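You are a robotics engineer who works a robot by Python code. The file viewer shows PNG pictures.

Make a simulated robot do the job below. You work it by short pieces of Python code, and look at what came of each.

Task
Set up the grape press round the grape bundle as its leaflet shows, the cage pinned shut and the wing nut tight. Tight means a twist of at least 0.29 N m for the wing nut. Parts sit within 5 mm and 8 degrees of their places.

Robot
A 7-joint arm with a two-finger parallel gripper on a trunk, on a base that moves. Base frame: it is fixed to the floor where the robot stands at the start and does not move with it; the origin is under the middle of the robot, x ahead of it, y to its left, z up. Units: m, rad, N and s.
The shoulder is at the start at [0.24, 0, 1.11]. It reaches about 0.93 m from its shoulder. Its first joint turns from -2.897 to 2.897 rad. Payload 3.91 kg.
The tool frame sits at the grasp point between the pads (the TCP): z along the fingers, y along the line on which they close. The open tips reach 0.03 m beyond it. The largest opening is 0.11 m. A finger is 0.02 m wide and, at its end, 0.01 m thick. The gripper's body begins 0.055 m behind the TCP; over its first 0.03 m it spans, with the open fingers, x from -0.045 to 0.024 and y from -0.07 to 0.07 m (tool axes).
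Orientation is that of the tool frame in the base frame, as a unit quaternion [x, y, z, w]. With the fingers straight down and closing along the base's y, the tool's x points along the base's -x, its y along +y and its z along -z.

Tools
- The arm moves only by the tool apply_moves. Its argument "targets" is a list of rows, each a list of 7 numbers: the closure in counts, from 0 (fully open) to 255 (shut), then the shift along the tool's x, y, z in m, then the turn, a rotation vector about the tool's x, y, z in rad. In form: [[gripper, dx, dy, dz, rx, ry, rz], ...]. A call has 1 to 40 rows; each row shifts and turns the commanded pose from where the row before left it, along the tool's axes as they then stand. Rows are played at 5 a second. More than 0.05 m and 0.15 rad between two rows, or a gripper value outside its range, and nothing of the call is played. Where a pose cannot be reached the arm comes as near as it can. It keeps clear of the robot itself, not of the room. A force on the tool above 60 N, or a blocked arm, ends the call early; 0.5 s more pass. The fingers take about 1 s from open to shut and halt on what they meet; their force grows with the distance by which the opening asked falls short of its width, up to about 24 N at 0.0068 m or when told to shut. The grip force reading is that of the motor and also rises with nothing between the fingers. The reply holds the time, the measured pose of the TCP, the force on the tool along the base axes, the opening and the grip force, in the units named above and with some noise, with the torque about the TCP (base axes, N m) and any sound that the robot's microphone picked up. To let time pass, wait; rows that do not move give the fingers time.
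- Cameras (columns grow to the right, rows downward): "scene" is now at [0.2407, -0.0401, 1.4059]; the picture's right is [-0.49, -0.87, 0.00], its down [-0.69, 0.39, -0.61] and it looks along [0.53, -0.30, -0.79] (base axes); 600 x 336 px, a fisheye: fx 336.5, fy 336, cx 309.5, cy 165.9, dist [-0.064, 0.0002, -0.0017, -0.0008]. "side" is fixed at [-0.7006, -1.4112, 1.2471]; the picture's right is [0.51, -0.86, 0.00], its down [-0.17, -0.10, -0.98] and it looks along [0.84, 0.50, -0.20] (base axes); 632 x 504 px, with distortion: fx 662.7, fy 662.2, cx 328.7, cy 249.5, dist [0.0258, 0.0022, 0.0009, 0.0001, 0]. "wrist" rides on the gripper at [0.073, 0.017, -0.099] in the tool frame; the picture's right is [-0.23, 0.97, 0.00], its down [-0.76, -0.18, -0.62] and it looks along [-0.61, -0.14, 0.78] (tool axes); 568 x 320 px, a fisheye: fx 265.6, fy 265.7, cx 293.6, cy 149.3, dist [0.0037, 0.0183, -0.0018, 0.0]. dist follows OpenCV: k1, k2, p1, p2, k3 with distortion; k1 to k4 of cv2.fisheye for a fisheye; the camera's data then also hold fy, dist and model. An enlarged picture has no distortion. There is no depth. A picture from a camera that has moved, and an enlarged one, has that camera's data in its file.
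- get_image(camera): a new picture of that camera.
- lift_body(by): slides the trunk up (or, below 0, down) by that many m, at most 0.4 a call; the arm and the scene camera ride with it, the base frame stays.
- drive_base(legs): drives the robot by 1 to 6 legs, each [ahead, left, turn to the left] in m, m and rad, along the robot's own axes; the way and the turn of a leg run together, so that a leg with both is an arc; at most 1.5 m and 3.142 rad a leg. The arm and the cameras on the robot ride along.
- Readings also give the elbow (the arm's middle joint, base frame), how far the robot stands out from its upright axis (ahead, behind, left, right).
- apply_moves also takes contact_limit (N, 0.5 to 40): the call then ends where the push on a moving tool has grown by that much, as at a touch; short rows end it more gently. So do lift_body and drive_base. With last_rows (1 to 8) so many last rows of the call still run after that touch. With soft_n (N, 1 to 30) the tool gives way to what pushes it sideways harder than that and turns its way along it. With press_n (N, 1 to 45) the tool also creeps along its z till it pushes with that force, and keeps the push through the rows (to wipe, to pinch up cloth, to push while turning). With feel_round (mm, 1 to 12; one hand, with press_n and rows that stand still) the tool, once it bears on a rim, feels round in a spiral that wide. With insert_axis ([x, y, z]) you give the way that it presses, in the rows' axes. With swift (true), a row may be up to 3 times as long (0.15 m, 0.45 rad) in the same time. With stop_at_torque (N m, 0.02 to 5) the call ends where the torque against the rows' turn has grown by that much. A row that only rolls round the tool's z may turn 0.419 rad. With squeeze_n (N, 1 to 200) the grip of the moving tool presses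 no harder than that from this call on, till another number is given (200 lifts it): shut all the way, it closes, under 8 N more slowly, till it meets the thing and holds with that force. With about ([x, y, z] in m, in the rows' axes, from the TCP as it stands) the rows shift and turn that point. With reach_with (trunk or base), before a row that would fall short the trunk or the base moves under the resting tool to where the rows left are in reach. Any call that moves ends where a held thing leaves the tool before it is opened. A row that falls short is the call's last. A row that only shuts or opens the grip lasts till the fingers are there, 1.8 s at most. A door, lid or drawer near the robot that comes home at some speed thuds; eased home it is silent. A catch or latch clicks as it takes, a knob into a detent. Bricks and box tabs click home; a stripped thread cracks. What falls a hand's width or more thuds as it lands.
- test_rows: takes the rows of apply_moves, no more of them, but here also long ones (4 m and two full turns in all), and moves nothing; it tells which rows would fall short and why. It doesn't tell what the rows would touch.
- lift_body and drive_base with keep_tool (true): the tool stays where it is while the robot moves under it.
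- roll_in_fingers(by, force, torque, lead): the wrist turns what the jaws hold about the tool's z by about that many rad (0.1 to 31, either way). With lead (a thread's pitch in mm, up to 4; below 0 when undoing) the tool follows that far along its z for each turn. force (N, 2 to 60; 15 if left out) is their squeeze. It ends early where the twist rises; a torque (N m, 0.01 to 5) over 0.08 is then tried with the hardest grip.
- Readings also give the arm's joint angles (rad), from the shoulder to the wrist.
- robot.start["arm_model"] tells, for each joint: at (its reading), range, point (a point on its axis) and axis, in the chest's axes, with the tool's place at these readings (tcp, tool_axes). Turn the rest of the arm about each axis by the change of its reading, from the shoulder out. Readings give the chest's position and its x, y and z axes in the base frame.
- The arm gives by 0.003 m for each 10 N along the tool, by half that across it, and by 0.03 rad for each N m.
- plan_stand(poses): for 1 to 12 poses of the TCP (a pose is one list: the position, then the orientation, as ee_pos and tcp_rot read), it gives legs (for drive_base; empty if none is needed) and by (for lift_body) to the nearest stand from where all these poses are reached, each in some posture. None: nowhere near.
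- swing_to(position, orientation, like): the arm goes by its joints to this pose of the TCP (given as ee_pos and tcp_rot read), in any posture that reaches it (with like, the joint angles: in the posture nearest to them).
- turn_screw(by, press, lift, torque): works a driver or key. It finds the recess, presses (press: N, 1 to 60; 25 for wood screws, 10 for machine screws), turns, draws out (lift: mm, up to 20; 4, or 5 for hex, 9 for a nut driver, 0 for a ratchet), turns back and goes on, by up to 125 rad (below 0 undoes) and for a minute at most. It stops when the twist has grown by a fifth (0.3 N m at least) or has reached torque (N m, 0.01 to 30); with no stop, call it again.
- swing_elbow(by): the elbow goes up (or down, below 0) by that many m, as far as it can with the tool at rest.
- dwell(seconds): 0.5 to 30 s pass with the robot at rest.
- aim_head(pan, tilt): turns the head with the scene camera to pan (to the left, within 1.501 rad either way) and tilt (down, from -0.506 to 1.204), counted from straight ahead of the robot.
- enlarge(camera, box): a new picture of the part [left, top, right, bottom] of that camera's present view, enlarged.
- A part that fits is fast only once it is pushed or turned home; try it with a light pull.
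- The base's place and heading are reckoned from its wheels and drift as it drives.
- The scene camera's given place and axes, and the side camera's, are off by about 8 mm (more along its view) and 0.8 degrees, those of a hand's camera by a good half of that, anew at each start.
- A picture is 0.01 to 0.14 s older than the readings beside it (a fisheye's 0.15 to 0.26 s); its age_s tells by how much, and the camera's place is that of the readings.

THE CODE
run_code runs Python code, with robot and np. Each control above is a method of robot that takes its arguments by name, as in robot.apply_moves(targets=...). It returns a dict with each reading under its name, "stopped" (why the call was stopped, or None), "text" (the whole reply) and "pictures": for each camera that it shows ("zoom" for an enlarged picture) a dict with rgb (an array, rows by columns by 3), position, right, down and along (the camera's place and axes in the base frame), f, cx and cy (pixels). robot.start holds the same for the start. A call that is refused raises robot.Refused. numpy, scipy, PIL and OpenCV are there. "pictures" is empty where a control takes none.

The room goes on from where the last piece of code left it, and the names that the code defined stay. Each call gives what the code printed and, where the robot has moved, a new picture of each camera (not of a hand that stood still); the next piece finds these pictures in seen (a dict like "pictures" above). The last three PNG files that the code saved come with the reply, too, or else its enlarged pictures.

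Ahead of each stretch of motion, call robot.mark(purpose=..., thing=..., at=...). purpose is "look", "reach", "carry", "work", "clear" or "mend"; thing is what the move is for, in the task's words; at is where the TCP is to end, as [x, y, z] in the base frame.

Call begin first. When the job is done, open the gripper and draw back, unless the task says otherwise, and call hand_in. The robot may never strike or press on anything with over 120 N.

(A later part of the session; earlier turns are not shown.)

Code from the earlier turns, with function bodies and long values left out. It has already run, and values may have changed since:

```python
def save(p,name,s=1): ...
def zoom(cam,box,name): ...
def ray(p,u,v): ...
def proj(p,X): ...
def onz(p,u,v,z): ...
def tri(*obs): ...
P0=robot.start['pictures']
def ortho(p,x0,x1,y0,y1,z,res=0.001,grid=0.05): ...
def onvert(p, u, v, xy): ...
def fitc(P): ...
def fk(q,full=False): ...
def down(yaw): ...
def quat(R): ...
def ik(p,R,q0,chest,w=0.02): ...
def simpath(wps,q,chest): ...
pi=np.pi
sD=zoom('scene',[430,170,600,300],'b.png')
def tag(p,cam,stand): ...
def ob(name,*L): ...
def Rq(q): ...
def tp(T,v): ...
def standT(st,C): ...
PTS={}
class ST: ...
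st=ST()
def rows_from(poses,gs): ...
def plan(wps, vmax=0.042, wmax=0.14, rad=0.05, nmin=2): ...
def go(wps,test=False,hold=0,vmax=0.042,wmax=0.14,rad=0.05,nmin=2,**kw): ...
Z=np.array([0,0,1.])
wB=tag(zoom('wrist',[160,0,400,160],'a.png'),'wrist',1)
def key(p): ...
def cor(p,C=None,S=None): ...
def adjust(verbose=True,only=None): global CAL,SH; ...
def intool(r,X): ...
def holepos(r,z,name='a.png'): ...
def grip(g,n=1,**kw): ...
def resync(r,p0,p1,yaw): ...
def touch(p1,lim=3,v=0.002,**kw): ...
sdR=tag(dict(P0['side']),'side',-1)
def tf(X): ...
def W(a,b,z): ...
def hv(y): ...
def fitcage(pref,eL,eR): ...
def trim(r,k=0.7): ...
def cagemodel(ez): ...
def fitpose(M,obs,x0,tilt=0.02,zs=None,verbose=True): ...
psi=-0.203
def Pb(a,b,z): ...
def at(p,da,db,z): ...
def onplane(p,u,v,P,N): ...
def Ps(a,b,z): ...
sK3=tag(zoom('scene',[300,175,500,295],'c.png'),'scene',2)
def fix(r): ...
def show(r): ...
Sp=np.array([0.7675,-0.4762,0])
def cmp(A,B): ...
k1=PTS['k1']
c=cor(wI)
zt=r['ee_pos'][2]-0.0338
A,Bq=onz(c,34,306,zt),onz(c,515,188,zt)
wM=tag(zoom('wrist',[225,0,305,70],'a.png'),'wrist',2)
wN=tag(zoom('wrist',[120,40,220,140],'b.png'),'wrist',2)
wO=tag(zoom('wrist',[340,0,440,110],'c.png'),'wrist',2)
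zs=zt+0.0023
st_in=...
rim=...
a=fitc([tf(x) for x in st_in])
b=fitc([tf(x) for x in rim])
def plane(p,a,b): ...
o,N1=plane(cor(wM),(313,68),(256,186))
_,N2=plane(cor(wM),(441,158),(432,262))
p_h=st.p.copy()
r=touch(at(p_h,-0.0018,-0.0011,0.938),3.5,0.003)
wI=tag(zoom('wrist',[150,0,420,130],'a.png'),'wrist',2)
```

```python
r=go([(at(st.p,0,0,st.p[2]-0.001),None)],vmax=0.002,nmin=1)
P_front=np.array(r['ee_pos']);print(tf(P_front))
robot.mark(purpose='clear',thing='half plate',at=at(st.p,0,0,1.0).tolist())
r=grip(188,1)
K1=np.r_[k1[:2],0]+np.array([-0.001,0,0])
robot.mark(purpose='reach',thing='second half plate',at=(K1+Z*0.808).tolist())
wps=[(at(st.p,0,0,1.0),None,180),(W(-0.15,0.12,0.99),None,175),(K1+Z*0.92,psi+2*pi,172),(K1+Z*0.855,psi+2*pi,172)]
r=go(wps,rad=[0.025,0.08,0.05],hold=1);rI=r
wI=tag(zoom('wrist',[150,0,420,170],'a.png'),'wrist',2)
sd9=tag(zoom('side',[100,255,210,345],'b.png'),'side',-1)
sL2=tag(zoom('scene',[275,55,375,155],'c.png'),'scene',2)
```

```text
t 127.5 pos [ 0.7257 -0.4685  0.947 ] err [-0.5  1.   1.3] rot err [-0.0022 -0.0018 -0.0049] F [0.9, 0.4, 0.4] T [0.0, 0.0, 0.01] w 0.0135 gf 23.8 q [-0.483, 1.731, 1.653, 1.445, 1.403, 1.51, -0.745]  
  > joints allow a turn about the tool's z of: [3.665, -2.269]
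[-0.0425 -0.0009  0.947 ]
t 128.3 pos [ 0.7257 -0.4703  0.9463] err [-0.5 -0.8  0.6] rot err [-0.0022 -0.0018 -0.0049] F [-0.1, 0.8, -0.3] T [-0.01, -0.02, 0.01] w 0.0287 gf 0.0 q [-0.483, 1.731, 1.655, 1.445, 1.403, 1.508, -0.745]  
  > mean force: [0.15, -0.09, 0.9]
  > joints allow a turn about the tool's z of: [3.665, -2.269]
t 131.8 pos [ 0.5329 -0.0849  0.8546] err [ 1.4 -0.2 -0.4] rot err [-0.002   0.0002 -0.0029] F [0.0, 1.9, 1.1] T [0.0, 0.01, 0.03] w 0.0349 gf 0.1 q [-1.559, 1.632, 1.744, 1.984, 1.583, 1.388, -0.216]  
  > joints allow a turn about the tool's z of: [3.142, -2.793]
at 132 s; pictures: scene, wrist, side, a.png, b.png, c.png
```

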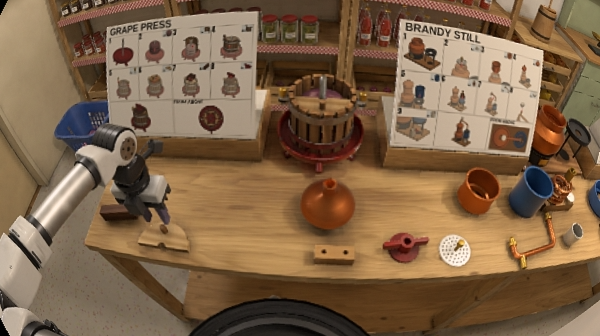

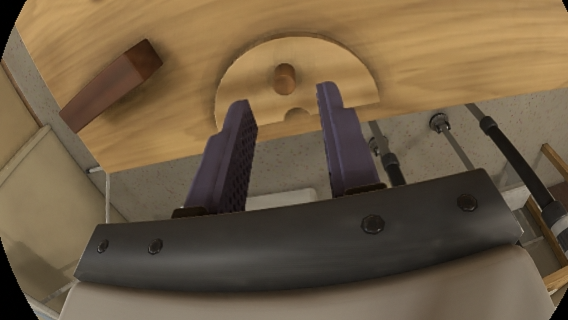

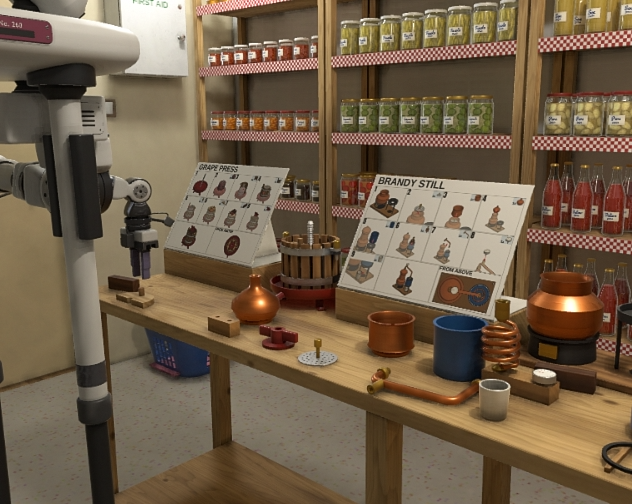

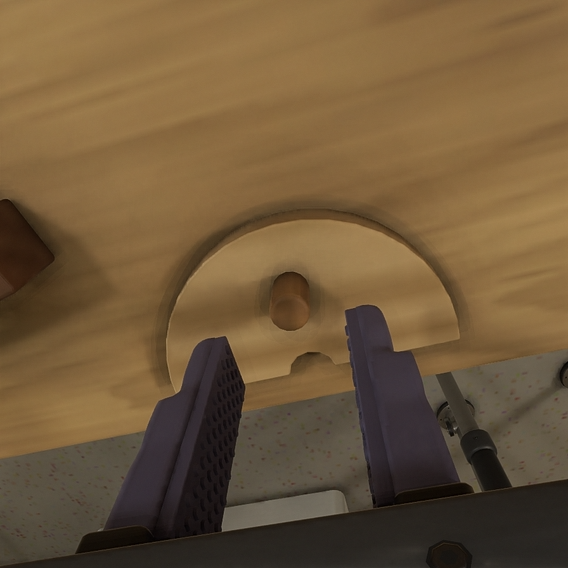

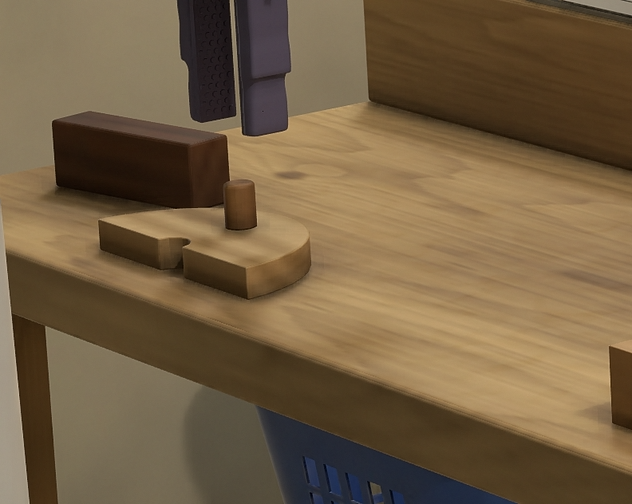

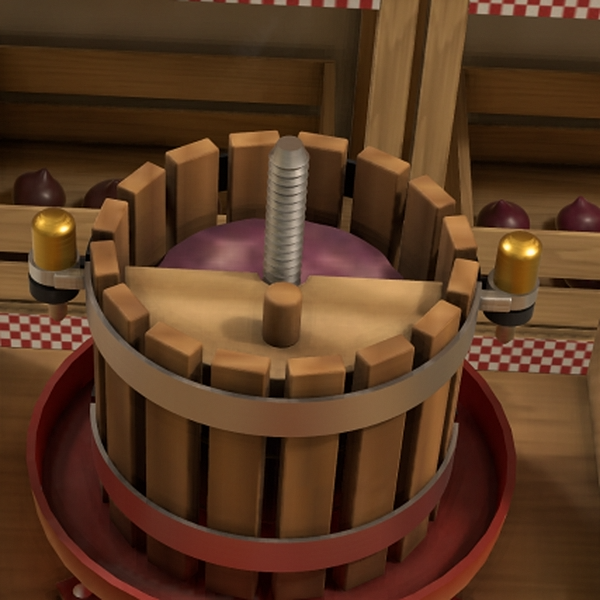

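```python
c=cor(wI)
kn=tri((c,291,314),(cor(sd9),239,183));print(kn,onz(c,291,314,0.797))
zt=0.7745
rim=fitc([onz(c,u,v,zt) for u,v in[(175,392),(167,345),(180,300),(215,252),(260,227),(320,219),(380,235),(430,272),(455,315),(459,337)]]);print(rim)
E=[onz(c,u,v,zt) for u,v in[(245,384),(290,374),(335,364),(415,348),(459,337)]];d=E[0]-E[-1];print(np.arctan2(d[1],d[0])-pi/2, np.arctan2(*(kn[0][:2]-rim[0])[::-1]))
d=PTS['p1L']-PTS['p1R'];print(np.arctan2(d[1],d[0])-pi/2)
c2=cor(sL2);A,Bq=onz(c2,127,266,0.912),onz(c2,441,282,0.912);print(tf(A),tf(Bq),tf(onz(c2,290,141,0.9772)),tf(onz(c2,283,294,0.935)))
```

```text
(array([ 0.5316, -0.0845,  0.7971]), [0.0011, 0.0011]) [ 0.5307 -0.0836  0.797 ]
(array([ 0.4917, -0.075 ]), np.float64(0.0654), array([ 0.0003, -0.0002, -0.0009,  0.0004,  0.0006,  0.0003, -0.0005, -0.0005,  0.0002,  0.0002]))
-0.18301195371648848 -0.23239375271203827
-0.2034423387240143
[-0.0001  0.0628  0.912 ] [-0.0002 -0.0666  0.912 ] [-0.0011 -0.001   0.9772] [-0.0408 -0.0016  0.935 ]
at 132 s; pictures: none, as the robot has not moved
```

```python
trim(rI,0.5)
K1=np.array([0.5313,-0.0841,0])
r=go([(K1+Z*0.8085,-0.203+2*pi,185)],vmax=0.022)
r=grip(255,2);trim(r,0.4)
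robot.mark(purpose='carry',thing='second half plate',at=W(0.0395,0,0.946).tolist())
wps=[(K1+Z*0.90,None),(W(-0.16,0.08,1.035),None),(W(-0.07,0,1.042),None),(W(0.048,0,1.042),None),(W(0.048,0,0.99),None)]
r=go(wps,rad=[0.05,0.06,0.04,0.015],vmax=0.038,hold=1);rI=r
wI=tag(zoom('wrist',[150,0,420,170],'a.png'),'wrist',2)
sd9=tag(zoom('side',[275,195,365,275],'b.png'),'side',-1)
sL2=tag(zoom('scene',[275,45,375,145],'c.png'),'scene',2)
```

```text
t 133.1 pos [ 0.5308 -0.0851  0.8094] err [-0.5 -1.   0.9] rot err [-0.002   0.0002 -0.0029] F [-0.1, 0.3, -0.1] T [0.01, 0.0, 0.03] w 0.0308 gf 0.2 q [-1.55, 1.557, 1.822, 1.958, 1.679, 1.344, -0.216]  
  > joints allow a turn about the tool's z of: [3.142, -2.793]
t 134.3 pos [ 0.5309 -0.0852  0.8095] err [-0.4 -1.1  1. ] rot err [-0.002   0.0002 -0.0029] F [0.3, -0.5, 0.1] T [0.06, -0.03, -0.03] w 0.0137 gf 24.2 q [-1.55, 1.557, 1.822, 1.96, 1.679, 1.344, -0.218]  
  > mean force: [-0.05, -0.3, 0.28]
  > joints allow a turn about the tool's z of: [3.142, -2.793]
t 138.9 pos [ 0.8151 -0.4868  0.9883] err [ 0.6 -0.9 -1.7] rot err [-0.002   0.0002 -0.0029] F [-0.2, -0.3, -0.7] T [0.04, -0.02, 0.03] w 0.0137 gf 24.1 q [-0.211, 1.749, 1.676, 0.881, 1.365, 1.604, -0.459]  
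  > joints allow a turn about the tool's z of: [3.316, -2.618]
at 139 s; pictures: scene, wrist, side, a.png, b.png, c.png
```

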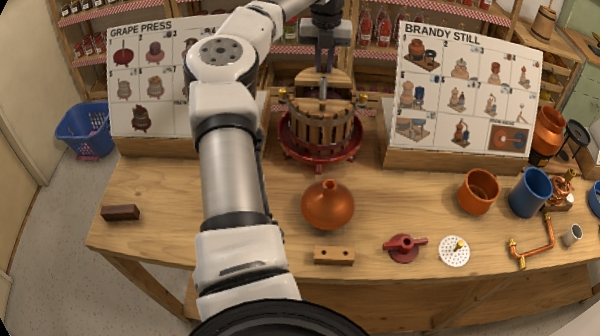

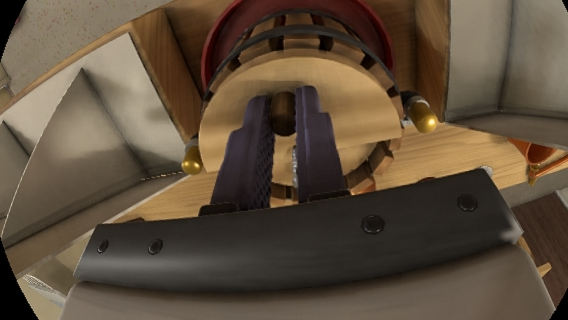

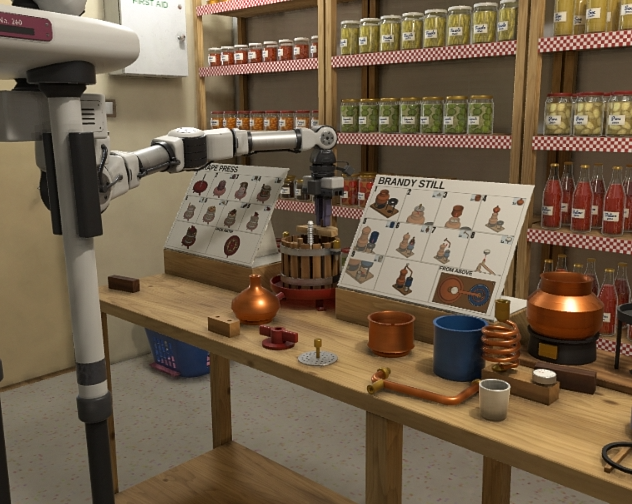

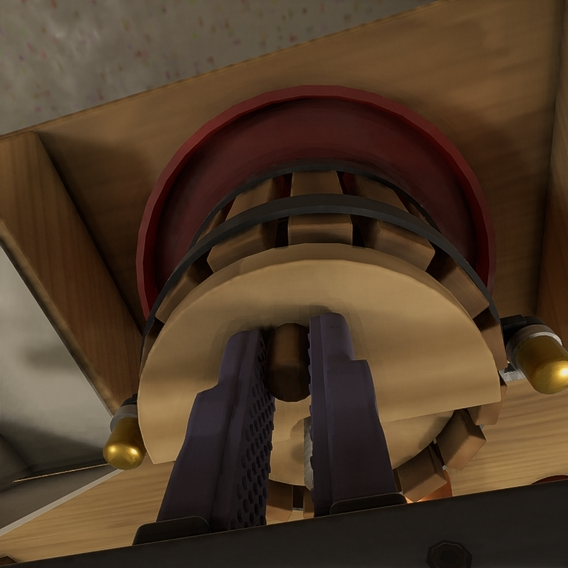

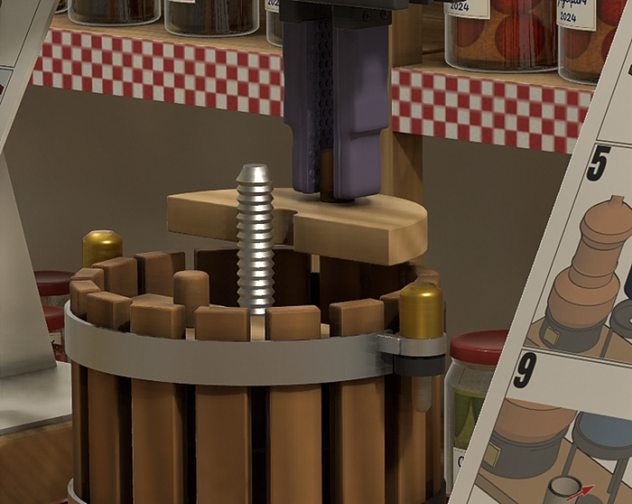

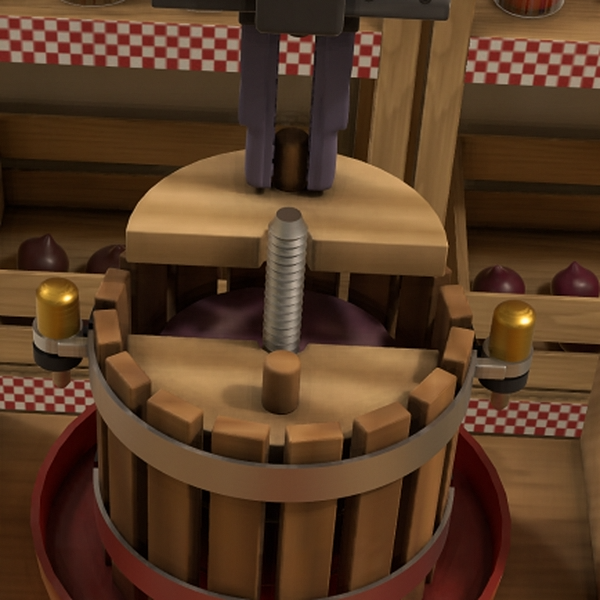

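```python
c=cor(wI);c2=cor(sL2);c3=cor(sd9)
for nm,o in [('L',[(c,153,464),(c2,126,231),(c3,167,196)]),('R',[(c,501,401),(c2,447,243),(c3,388,231)])]:
    for idx in([0,1,2],[1,2],[0,1]): X,e=tri(*[o[i] for i in idx]);print(nm,idx,tf(X),e)
print('spindle',tf(tri((c2,289,214),(c3,255,166))[0]))
X,e=tri((c2,281,360),(c3,191,274));print('front knob',tf(X),e)
for z in(X[2]-0.0225,):print('front edge',tf(onz(c2,129,334,z)),tf(onz(c2,438,350,z)))
print('pins',tf(tri((c2,57,289),(c3,101,233),(c,123,456))[0]),tf(tri((c2,513,311),(c3,422,286),(c,552,375))[0]))
```

```text
L [0, 1, 2] [0.0107 0.0644 0.9558] [0.0008, 0.0001, 0.0007]
L [1, 2] [0.0113 0.0644 0.9552] [0.0, 0.0]
L [0, 1] [0.0103 0.0646 0.9562] [0.0004, 0.0004]
R [0, 1, 2] [ 0.0108 -0.0658  0.9562] [0.0006, 0.001, 0.0012]
R [1, 2] [ 0.012  -0.0655  0.9555] [0.0009, 0.0009]
R [0, 1] [ 0.0109 -0.0656  0.9574] [0.0001, 0.0001]
spindle [-0.0014 -0.0012  0.9766]
front knob [-0.0402 -0.0013  0.9357] [0.0004, 0.0004]
front edge [-0.0018  0.0627  0.9132] [-0.0021 -0.0668  0.9132]
pins [-0.0013  0.0918  0.9353] [-0.0002 -0.094   0.9352]
at 139 s; pictures: none, as the robot has not moved
```

```python
p_h=st.p.copy()
r=go([(at(p_h,-0.0103,-0.0006,p_h[2]-0.002),None),(at(p_h,-0.0103,-0.0006,0.982),None)],vmax=0.008,rad=0.003)
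r=touch(at(p_h,-0.0103,-0.0006,0.94),3.5,0.004)
wI=tag(zoom('wrist',[150,0,420,170],'a.png'),'wrist',2)
sL2=tag(zoom('scene',[275,55,375,155],'c.png'),'scene',2)
```

```text
t 140.1 pos [ 0.8037 -0.4843  0.9829] err [-0.6  0.1  0.9] rot err [-0.002   0.0002 -0.0029] F [-0.9, 0.8, -1.7] T [0.02, 0.01, 0.01] w 0.0137 gf 23.9 q [-0.255, 1.747, 1.674, 0.972, 1.365, 1.585, -0.504]  
  > joints allow a turn about the tool's z of: [3.491, -2.443]
t 142.9 pos [ 0.8042 -0.4837  0.948 ] err [-0.1  0.7  8. ] rot err [-0.002   0.0002 -0.0029] F [0.0, -0.4, -0.2] T [0.02, -0.04, -0.02] w 0.0137 gf 24.1 q [-0.264, 1.705, 1.696, 0.997, 1.389, 1.538, -0.517] STOP stopped in row 11: the force on the tool changed by as much as was asked; the commanded pose now lies on the row's line, as far along as the tool got
  > joints allow a turn about the tool's z of: [3.491, -2.443]
  > stopped in row 11: the force on the tool changed by as much as was asked; the commanded pose now lies on the row's line, as far along as the tool got
at 143 s; pictures: scene, wrist, side, a.png, c.png
```

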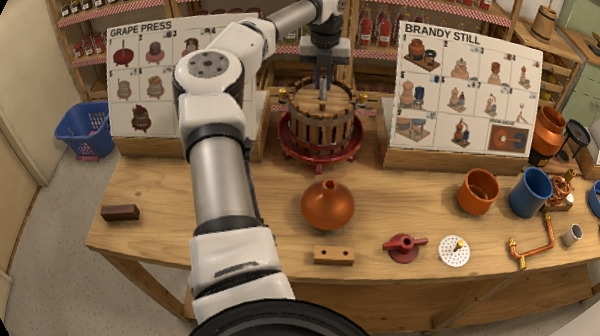

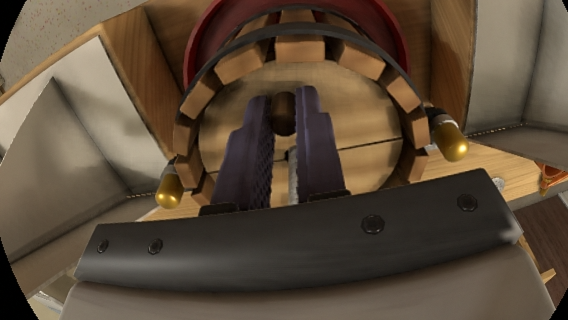

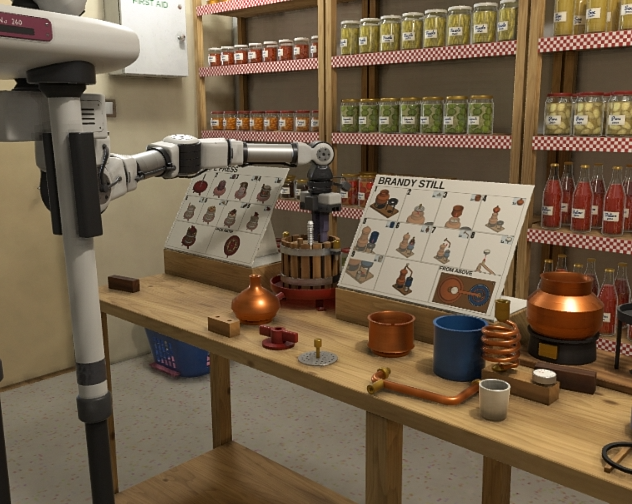

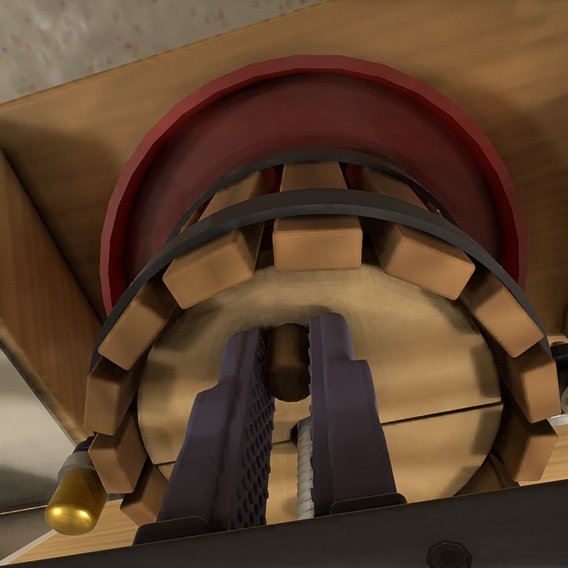

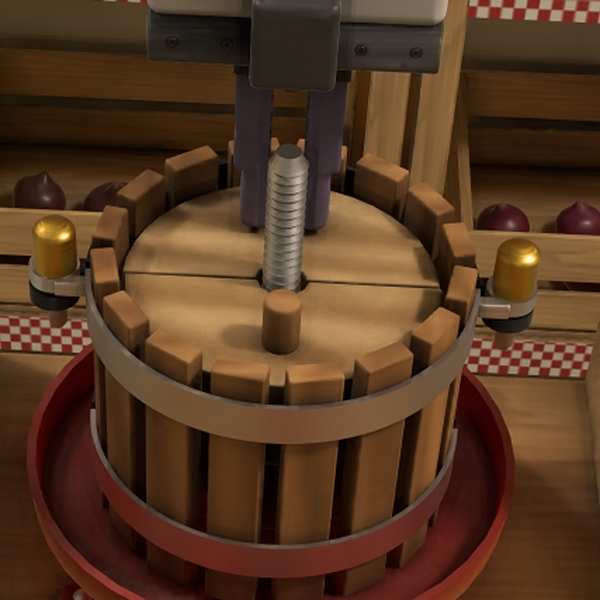

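```python
r=go([(at(st.p,0,0,st.p[2]-0.001),None)],vmax=0.002,nmin=1)
robot.mark(purpose='clear',thing='second half plate',at=at(st.p,0,0,1.02).tolist())
r=grip(188,1)
B1=np.array([0.5930,0.0524,0]);yb1=1.5*pi-0.0125
G1=B1-0.0225*hv(yb1)
robot.mark(purpose='reach',thing='block',at=(G1+Z*0.812).tolist())
wps=[(at(st.p,0,0,1.025),None,180),(W(-0.14,0.08,1.025),psi+2*pi-0.2,160),(G1+Z*0.93,yb1,145),(G1+Z*0.86,yb1,145)]
r=go(wps,rad=[0.03,0.08,0.05],hold=1);rI=r
wI=tag(zoom('wrist',[190,0,400,170],'a.png'),'wrist',2)
sd9=tag(zoom('side',[90,245,180,325],'b.png'),'side',-1)
sL2=tag(zoom('scene',[275,55,375,155],'c.png'),'scene',2)
```

```text
t 143.5 pos [ 0.8044 -0.4844  0.9487] err [0.1 0.  1.7] rot err [-0.002   0.0002 -0.0029] F [-0.4, -0.3, -0.8] T [0.02, -0.01, 0.0] w 0.0137 gf 24.4 q [-0.262, 1.703, 1.696, 0.993, 1.389, 1.538, -0.513]  
  > joints allow a turn about the tool's z of: [3.491, -2.443]
t 144.0 pos [ 0.8043 -0.4845  0.9486] err [ 0.  -0.1  1.6] rot err [-0.002   0.0002 -0.0029] F [0.1, -0.1, -0.4] T [-0.01, 0.03, -0.01] w 0.0289 gf 0.1 q [-0.262, 1.703, 1.696, 0.993, 1.389, 1.538, -0.513]  
  > mean force: [0.2, -0.18, -0.31]
  > joints allow a turn about the tool's z of: [3.491, -2.443]
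t 148.6 pos [0.5931 0.0741 0.8593] err [-0.2 -0.8 -0.7] rot err [-0.0042  0.0043 -0.0013] F [-0.3, 0.0, -0.8] T [-0.01, -0.04, 0.02] w 0.0477 gf 0.1 q [-1.442, 1.524, 1.651, 1.384, 1.597, 1.485, 1.637]  
  > joints allow a turn about the tool's z of: [1.222, -4.538]
at 149 s; pictures: scene, wrist, side, a.png, b.png, c.png
```

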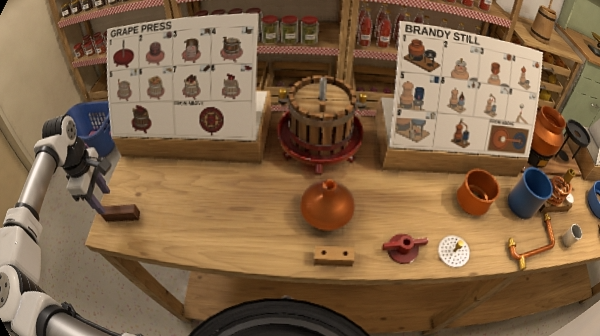

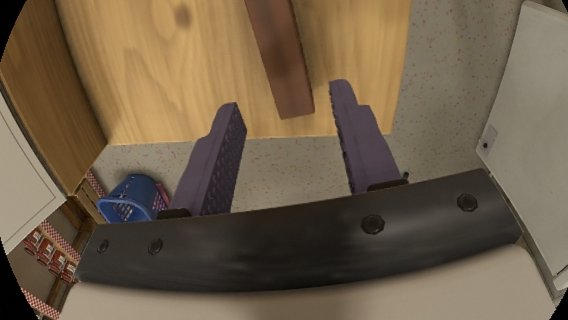

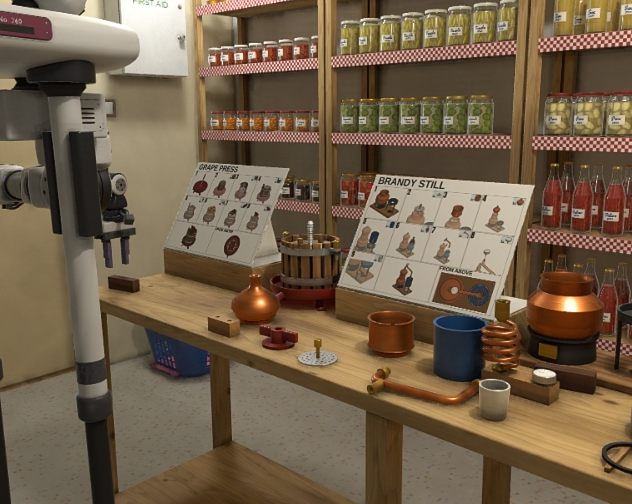

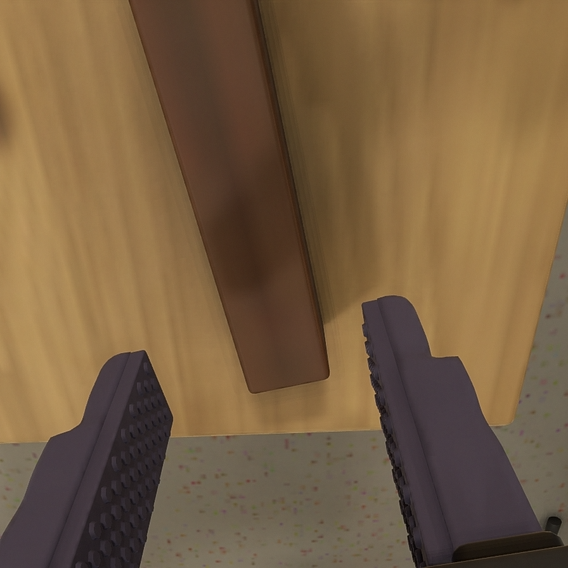

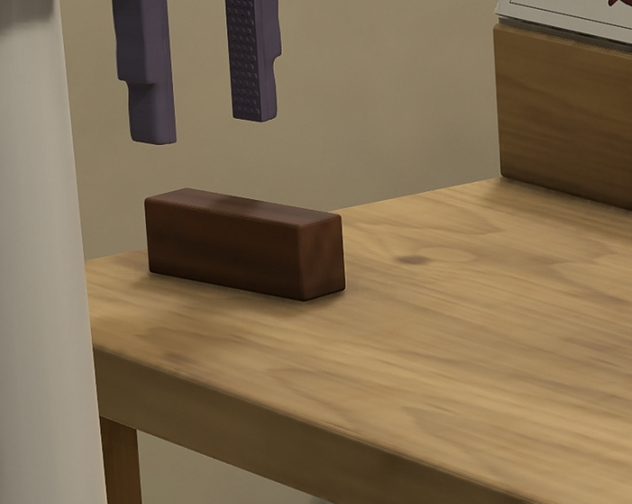

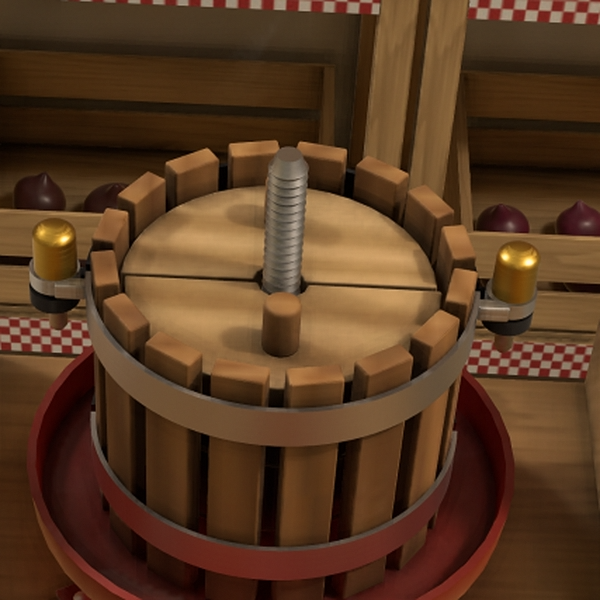

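```python
c=cor(wI)
a,e1=tri((c,248,394),(cor(sd9),186,188));b,e2=tri((c,331,377),(cor(sd9),144,198));print(a,b,e1,e2,np.linalg.norm(a-b))
z=0.794
a,b=onz(c,248,394,z),onz(c,331,377,z);a2,b2=onz(c,128,0,z),onz(c,252,0,z);print(a,b,a2,b2)
d=(a2+b2)/2-(a+b)/2;print(np.arctan2(*(a2-a)[[1,0]])+2*pi-yb1,np.arctan2(*(b2-b)[[1,0]])+2*pi-yb1)
print(onvert(cor(sd9),300,226,[0.581,0.0]),onvert(cor(sd9),304,300,[0.581,0.0]))
```

```text
[0.6061 0.1035 0.794 ] [0.5803 0.1027 0.795 ] [0.0003, 0.0003] [0.0008, 0.0008] 0.02584293740741133
[0.6059 0.1038 0.794 ] [0.5798 0.104  0.794 ] [0.6042 0.0041 0.794 ] [0.579  0.0103 0.794 ]
-0.004379980505222036 0.0035716005396562167
(np.float64(0.7944), -0.0006) (np.float64(0.7601), -0.0008)
at 149 s; pictures: none, as the robot has not moved
```

```python
trim(rI,0.5)
Sp=np.array([0.7665,-0.4770,0])
end=np.array([0.5929,0.1037,0]);G1=end+(0.052-0.0225)*hv(yb1)
r=go([(G1+Z*0.812,yb1,160)],vmax=0.022)
r=grip(255,2);trim(r,0.4)
robot.mark(purpose='carry',thing='block',at=W(-0.0225,0.0237,0.965).tolist())
yk=psi+2*pi
wps=[(G1+Z*0.90,yb1+0.1),(W(-0.18,0.11,1.005),yk-0.15),(W(-0.11,0.029,1.005),yk),(W(-0.024,0.029,1.0),None)]
r=go(wps,rad=[0.05,0.05,0.03],vmax=0.038,hold=1);rI=r
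wI=tag(zoom('wrist',[190,0,400,170],'a.png'),'wrist',2)
sd9=tag(zoom('side',[265,195,355,275],'b.png'),'side',-1)
sL2=tag(zoom('scene',[275,45,375,145],'c.png'),'scene',2)
```

```text
t 150.0 pos [0.5933 0.0754 0.812 ] err [0.8 1.2 0. ] rot err [-0.0042  0.0043 -0.0013] F [-0.7, -0.1, 0.1] T [-0.01, 0.01, -0.04] w 0.0415 gf 0.1 q [-1.429, 1.466, 1.703, 1.354, 1.642, 1.424, 1.648]  
  > joints allow a turn about the tool's z of: [1.222, -4.712]
t 151.0 pos [0.5932 0.0753 0.8125] err [0.7 1.1 0.5] rot err [-0.0042  0.0043 -0.0013] F [-0.3, -0.1, -0.4] T [0.0, 0.01, 0.02] w 0.0253 gf 24.3 q [-1.429, 1.466, 1.703, 1.356, 1.642, 1.424, 1.646]  
  > mean force: [-0.16, -0.03, 0.03]
  > joints allow a turn about the tool's z of: [1.222, -4.712]
t 155.6 pos [ 0.7481 -0.4437  1.0019] err [-0.7  0.1  1.9] rot err [ 0.002  -0.0002 -0.0009] F [0.3, -0.5, -1.0] T [-0.02, 0.01, 0.01] w 0.0253 gf 24.4 q [-0.485, 1.799, 1.606, 1.332, 1.34, 1.592, -0.641]  
  > joints allow a turn about the tool's z of: [3.665, -2.443]
at 156 s; pictures: scene, wrist, side, a.png, b.png, c.png
```

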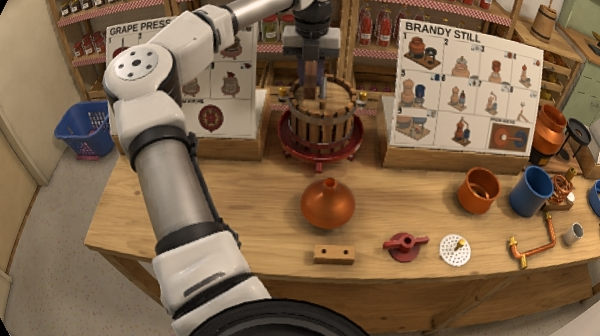

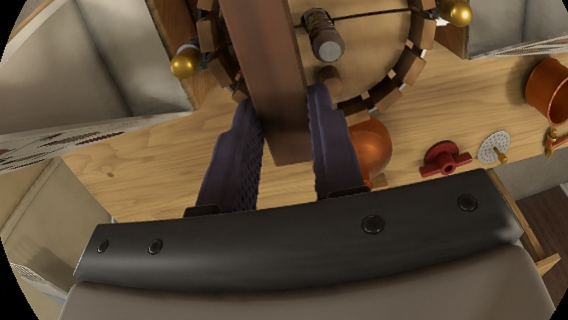

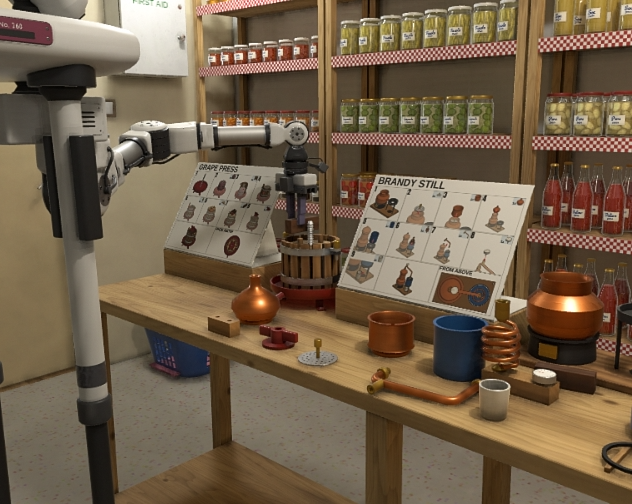

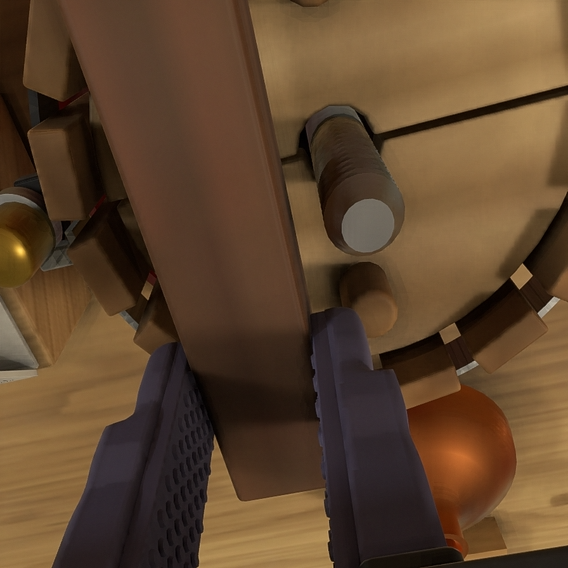

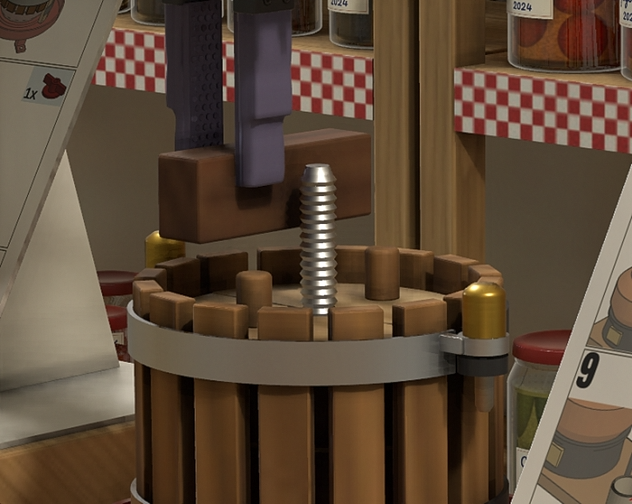

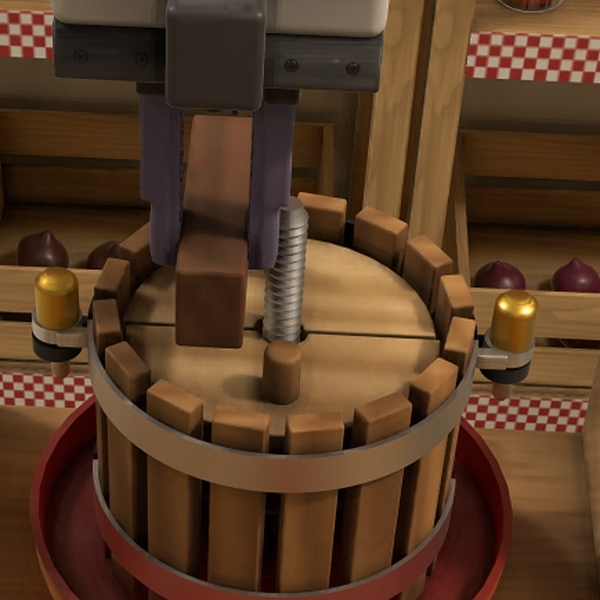

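```python
c=cor(wI);c2=cor(sL2);c3=cor(sd9)
sp,e=tri((c,368,226),(c3,317,166),(c2,291,203));print('spindle',tf(sp),e)
print('knob',tf(tri((c,373,314),(c3,254,274),(c2,282,352))[0]))
A,e=tri((c,239,502),(c2,176,268),(c3,159,155));print('near left top',tf(A),e)
Bq,e=tri((c2,247,270),(c3,197,158));print('near right top',tf(Bq),e)
print('near bottom',tf(tri((c2,176,345),(c3,161,237))[0]),tf(tri((c2,242,348),(c3,198,244))[0]))
z=A[2];print([tf(onz(c,u,v,z)) for u,v in[(239,502),(57,0),(236,0),(305,320)]])
```

```text
spindle [0.0007 0.0004 0.976 ] [0.0008, 0.0009, 0.001]
knob [-0.0384 -0.0001  0.9347]
near left top [-0.0545  0.0409  0.9839] [0.0013, 0.0003, 0.0013]
near right top [-0.056   0.0148  0.9852] [0.0002, 0.0002]
near bottom [-0.0539  0.0404  0.9481] [-0.0559  0.0153  0.9489]
[array([-0.0558,  0.042 ,  0.9839]), array([0.0467, 0.0413, 0.9839]), array([0.0408, 0.0158, 0.9839]), array([-0.0112,  0.016 ,  0.9839])]
at 156 s; pictures: none, as the robot has not moved
```

```python
p_h=st.p.copy()
r=go([(at(p_h,0.003,-0.0045,p_h[2]-0.012),None),(at(p_h,0.003,-0.0045,0.978),None)],vmax=0.01,rad=0.003)
r=touch(at(p_h,0.003,-0.0045,0.958),3.5,0.003)
wI=tag(zoom('wrist',[190,0,400,170],'a.png'),'wrist',2)
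sL2=tag(zoom('scene',[275,55,375,155],'c.png'),'scene',2)
```

```text
t 156.8 pos [ 0.7493 -0.4505  0.9771] err [-1.6 -1.7 -0.9] rot err [ 0.002  -0.0002 -0.0009] F [-0.7, 0.3, -0.7] T [-0.02, 0.01, -0.02] w 0.0253 gf 23.7 q [-0.473, 1.772, 1.63, 1.332, 1.363, 1.562, -0.646]  
  > joints allow a turn about the tool's z of: [3.665, -2.443]
t 158.6 pos [ 0.7501 -0.4499  0.9686] err [-0.8 -1.1 10.6] rot err [ 0.0018 -0.0022 -0.0009] F [-0.1, -0.5, 0.8] T [-0.02, -0.07, -0.01] w 0.0253 gf 23.5 q [-0.473, 1.758, 1.642, 1.339, 1.374, 1.545, -0.651] STOP stopped in row 6: the force on the tool changed by as much as was asked; the commanded pose now lies on the row's line, as far along as the tool got
  > joints allow a turn about the tool's z of: [3.665, -2.443]
  > stopped in row 6: the force on the tool changed by as much as was asked; the commanded pose now lies on the row's line, as far along as the tool got
at 159 s; pictures: scene, wrist, side, a.png, c.png
```

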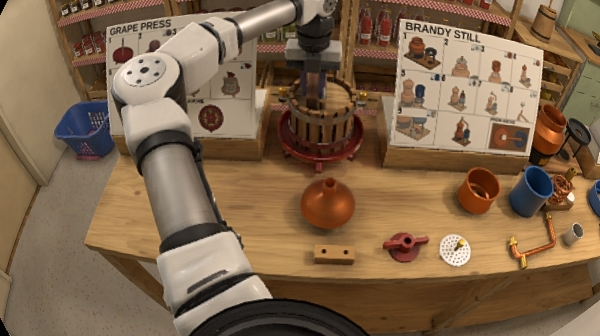

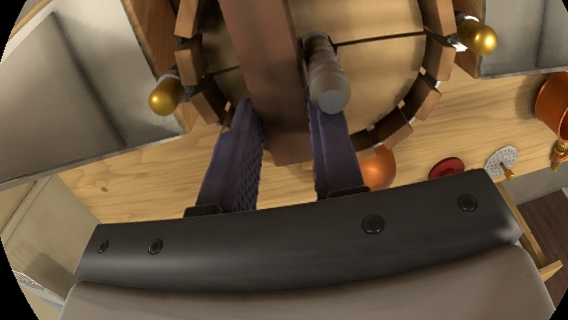

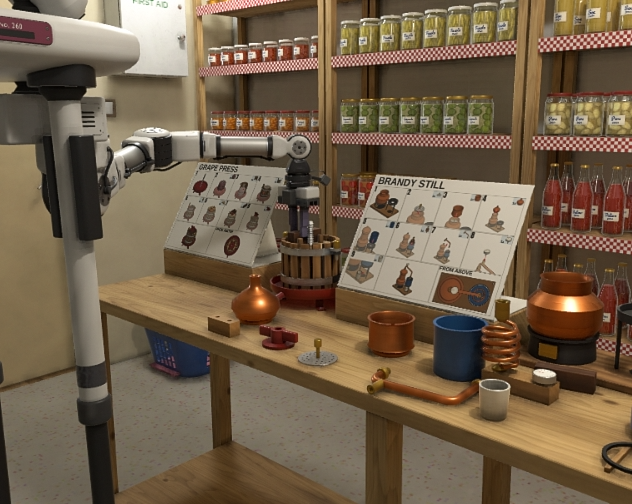

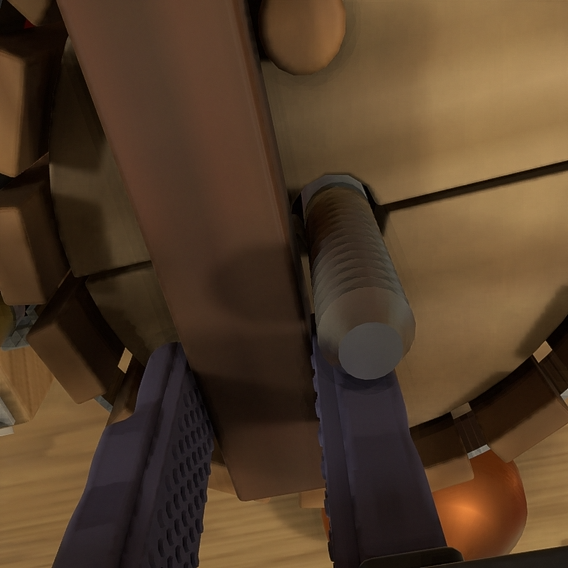

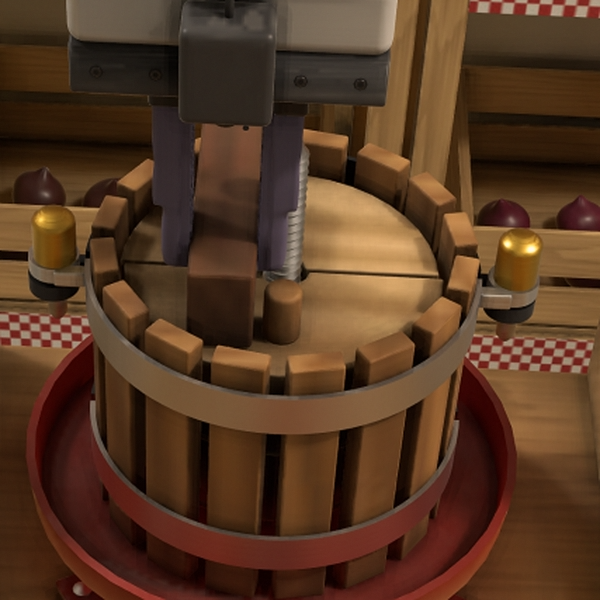

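```python
c=cor(wI);z=r['ee_pos'][2]-0.018
print([tf(onz(c,u,v,z)) for u,v in[(239,502),(57,0),(236,0),(305,320)]],tf(onz(c,370,351,0.9765)),tf(onz(c,302,32,0.9355)))
sdB=tag(zoom('side',[480,310,632,430],'a.png'),'side',-1)
sdC=tag(zoom('side',[525,345,615,415],'c.png'),'side',-1)
sB2=tag(zoom('scene',[510,100,600,250],'b.png'),'scene',2)
```

```text
[array([-0.0523,  0.0365,  0.9506]), array([0.0502, 0.0357, 0.9506]), array([0.0442, 0.0101, 0.9506]), array([-0.0079,  0.0105,  0.9506])] [-0.0031 -0.0001  0.9765] [0.0372 0.0012 0.9355]
at 159 s; pictures: a.png, c.png, b.png
```

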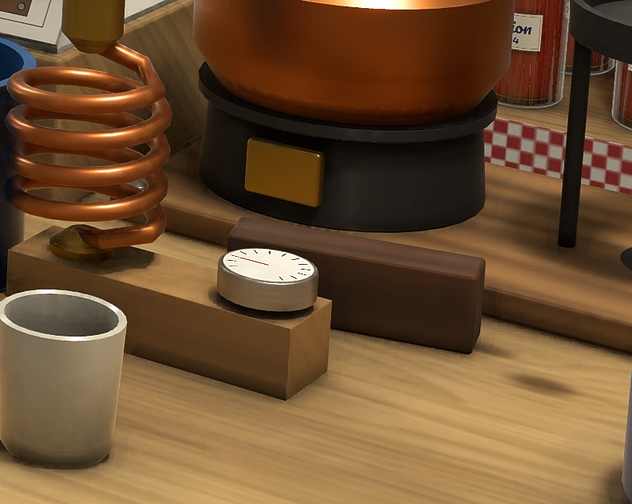

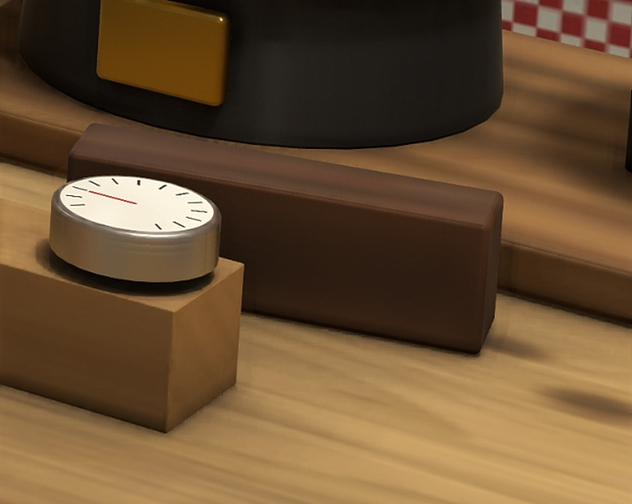

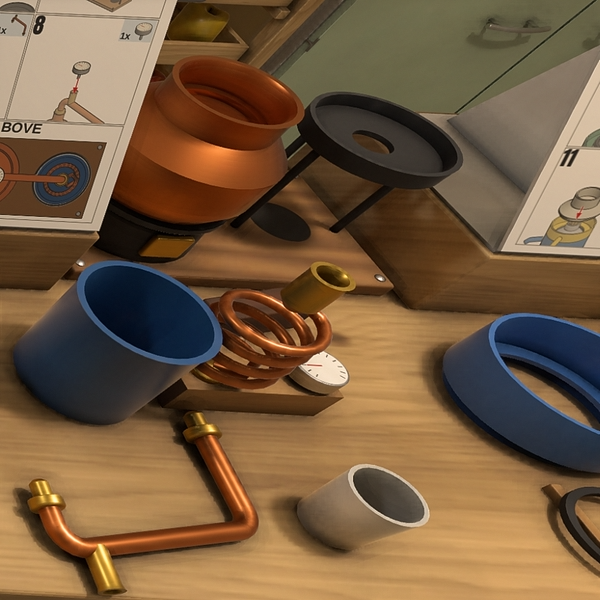

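```python
c=cor(sdC);cB=cor(sdB)
bn=onz(c,480,354,0.760);print('near right bottom',bn,onvert(c,487,224,bn[:2]))
for nm,u,v,z in[('NR top',487,224,0.794),('FR top',504,192,0.794),('FL top',92,123,0.794),('NL top',68,152,0.794),('near bottom',243,311,0.76),('board foot',499,293,0.76),('board foot2',632,323,0.76),('holder NR',167,431,0.76),('holder FR',237,382,0.76)]:
    print(nm,onz(c,u,v,z))
print('holder top',onvert(c,172,310,onz(c,167,431,0.76)[:2]))
s=cor(sB2)
print('thermo',tri((c,137,203),(s,320,368)));print('funnel',tri((cor(sdR),503,301),(s,333,276)))
print('pot top',tri((cor(sdR),566,276),(s,239,93)),'stand',onz(cB,567,247,0.772))
print('blue top',tri((cor(sdR),461,322),(s,150,312)),'cup',tri((cB,63,313),(s,388,495)))
print(onvert(cor(sdR),527,300,[0.63,-1.17]),onvert(cor(sdR),604,300,[0.63,-1.17]))
```

```text
near right bottom [ 0.5039 -1.2413  0.76  ] (np.float64(0.7947), -0.0008)
NR top [ 0.5058 -1.2402  0.794 ]
FR top [ 0.5307 -1.2401  0.794 ]
FL top [ 0.5264 -1.1372  0.794 ]
NL top [ 0.5019 -1.137   0.794 ]
near bottom [ 0.5013 -1.1838  0.76  ]
board foot [ 0.5475 -1.2386  0.76  ]
board foot2 [ 0.5444 -1.2713  0.76  ]
holder NR [ 0.4168 -1.1842  0.76  ]
holder FR [ 0.455  -1.1924  0.76  ]
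holder top (np.float64(0.7913), -0.0007)
thermo (array([ 0.4346, -1.1691,  0.8084]), [0.0014, 0.0014])
funnel (array([ 0.4526, -1.0867,  0.9226]), [0.0001, 0.0001])
pot top (array([ 0.639 , -1.1547,  0.937 ]), [0.0015, 0.0015]) stand [ 0.6233 -1.2614  0.772 ]
blue top (array([ 0.4769, -1.001 ,  0.8618]), [0.0013, 0.0013]) cup (array([ 0.3238, -1.1165,  0.8164]), [0.0007, 0.0007])
(np.float64(0.887), -0.0825) (np.float64(0.9003), 0.0584)
at 159 s; pictures: none, as the robot has not moved
```

```python
w1r=tag(dict(P0['wrist']),'wrist',0)
# table front edge and legs
for u,v in[(200,150)]: pass
print('edge',onz(cor(sK3),0,377,0.76),onz(cor(sK3),600,410,0.76),onz(cor(sD),0,353,0.76),onz(cor(sD),600,385,0.76))
print('table leg foot',onz(cor(sK3),358,578,0.0),onz(cor(sD),30,460,0.0),onz(cor(sD),520,490,0.0))
print('casters (wB, stand 1 base -0.03,-0.33)',[onz(cor(wB),u,v,0.03) for u,v in[(257,480),(370,450)]])
print('leg top',[onz(cor(wB),324,462,z) for z in(0.03,0.1,0.3)])
sdL=tag(zoom('side',[0,0,260,504],'a.png'),'side',-1)
wQ=tag(zoom('wrist',[330,60,568,260],'b.png'),'wrist',2)
```

```text
edge [ 0.4032 -0.3743  0.76  ] [ 0.3101 -0.8423  0.76  ] [ 0.3567 -0.6155  0.76  ] [ 0.2271 -1.2743  0.76  ]
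table leg foot [ 0.3016 -0.9054  0.    ] [ 0.2974 -0.9112  0.    ] [ 0.0875 -1.9534  0.    ]
casters (wB, stand 1 base -0.03,-0.33) [array([-0.1866, -0.1797,  0.03  ]), array([-0.2171, -0.4788,  0.03  ])]
leg top [array([-0.2044, -0.3607,  0.03  ]), array([-0.1509, -0.3847,  0.1   ]), array([ 0.0018, -0.4531,  0.3   ])]
at 159 s; pictures: a.png, b.png
```

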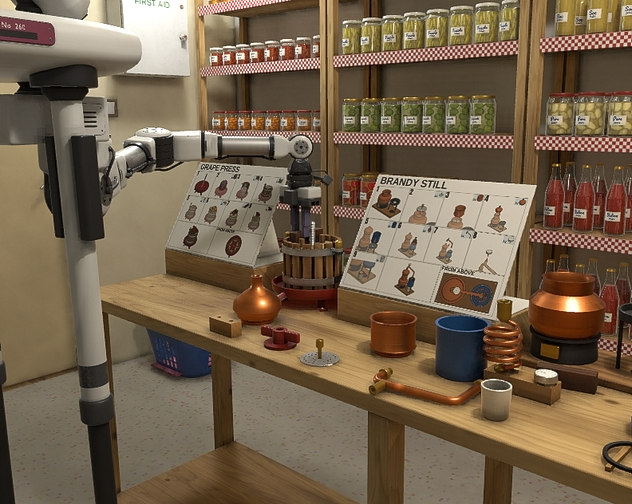

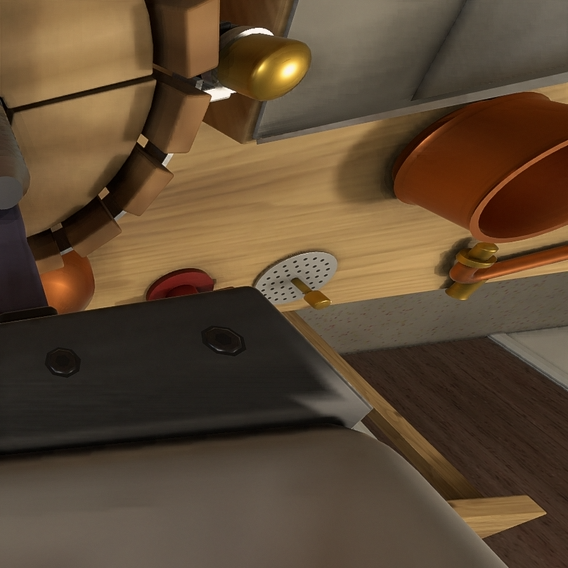

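```python
r=go([(at(st.p,0,0,st.p[2]-0.0012),None)],vmax=0.002,nmin=1)
robot.mark(purpose='clear',thing='block',at=at(st.p,0,0,1.03).tolist())
r=grip(175,1)
yb2=1.5*pi+0.04;G2=np.array([0.5165,-1.1885,0])+0.041*hv(yb2)
robot.mark(purpose='reach',thing='second block',at=(G2+Z*0.815).tolist())
wps=[(at(st.p,0,0,1.03),None,175),(W(-0.17,-0.06,1.03),psi+2*pi-0.3,165),(G2+np.array([0,0.35,1.0]),yb2,155)]
go(wps,rad=[0.03,0.08],test=True)
r=go(wps,rad=[0.03,0.08])
sL3=tag(zoom('scene',[275,55,375,155],'c.png'),'scene',2)
```

```text
t 159.0 pos [ 0.7501 -0.4494  0.9686] err [-0.8 -0.6  1.2] rot err [-0.0002 -0.002  -0.0009] F [-1.0, -1.3, 2.9] T [-0.03, -0.04, -0.03] w 0.0253 gf 23.8 q [-0.475, 1.758, 1.641, 1.339, 1.374, 1.545, -0.649]  
  > joints allow a turn about the tool's z of: [3.665, -2.443]
t 159.8 pos [ 0.7497 -0.4484  0.9659] err [-1.2  0.4 -1.5] rot err [-0.0002 -0.002  -0.0009] F [0.2, 0.8, -0.8] T [-0.01, -0.01, -0.01] w 0.0342 gf 0.0 q [-0.476, 1.756, 1.642, 1.339, 1.375, 1.543, -0.649]  
  > mean force: [-0.25, -0.72, 1.25]
  > joints allow a turn about the tool's z of: [3.665, -2.443]
17 every row is in reach
t 164.0 pos [ 0.5147 -0.8794  0.9996] err [-3.5  0.1 -0.4] rot err [-0.0014  0.0014 -0.0057] F [-0.3, -0.1, -1.1] T [0.02, 0.01, -0.02] w 0.0429 gf 0.0 q [0.473, 1.766, 1.625, 1.025, 1.375, 1.625, 0.038]  
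  > joints allow a turn about the tool's z of: [2.967, -3.142]
at 164 s; pictures: scene, wrist, side, c.png
```

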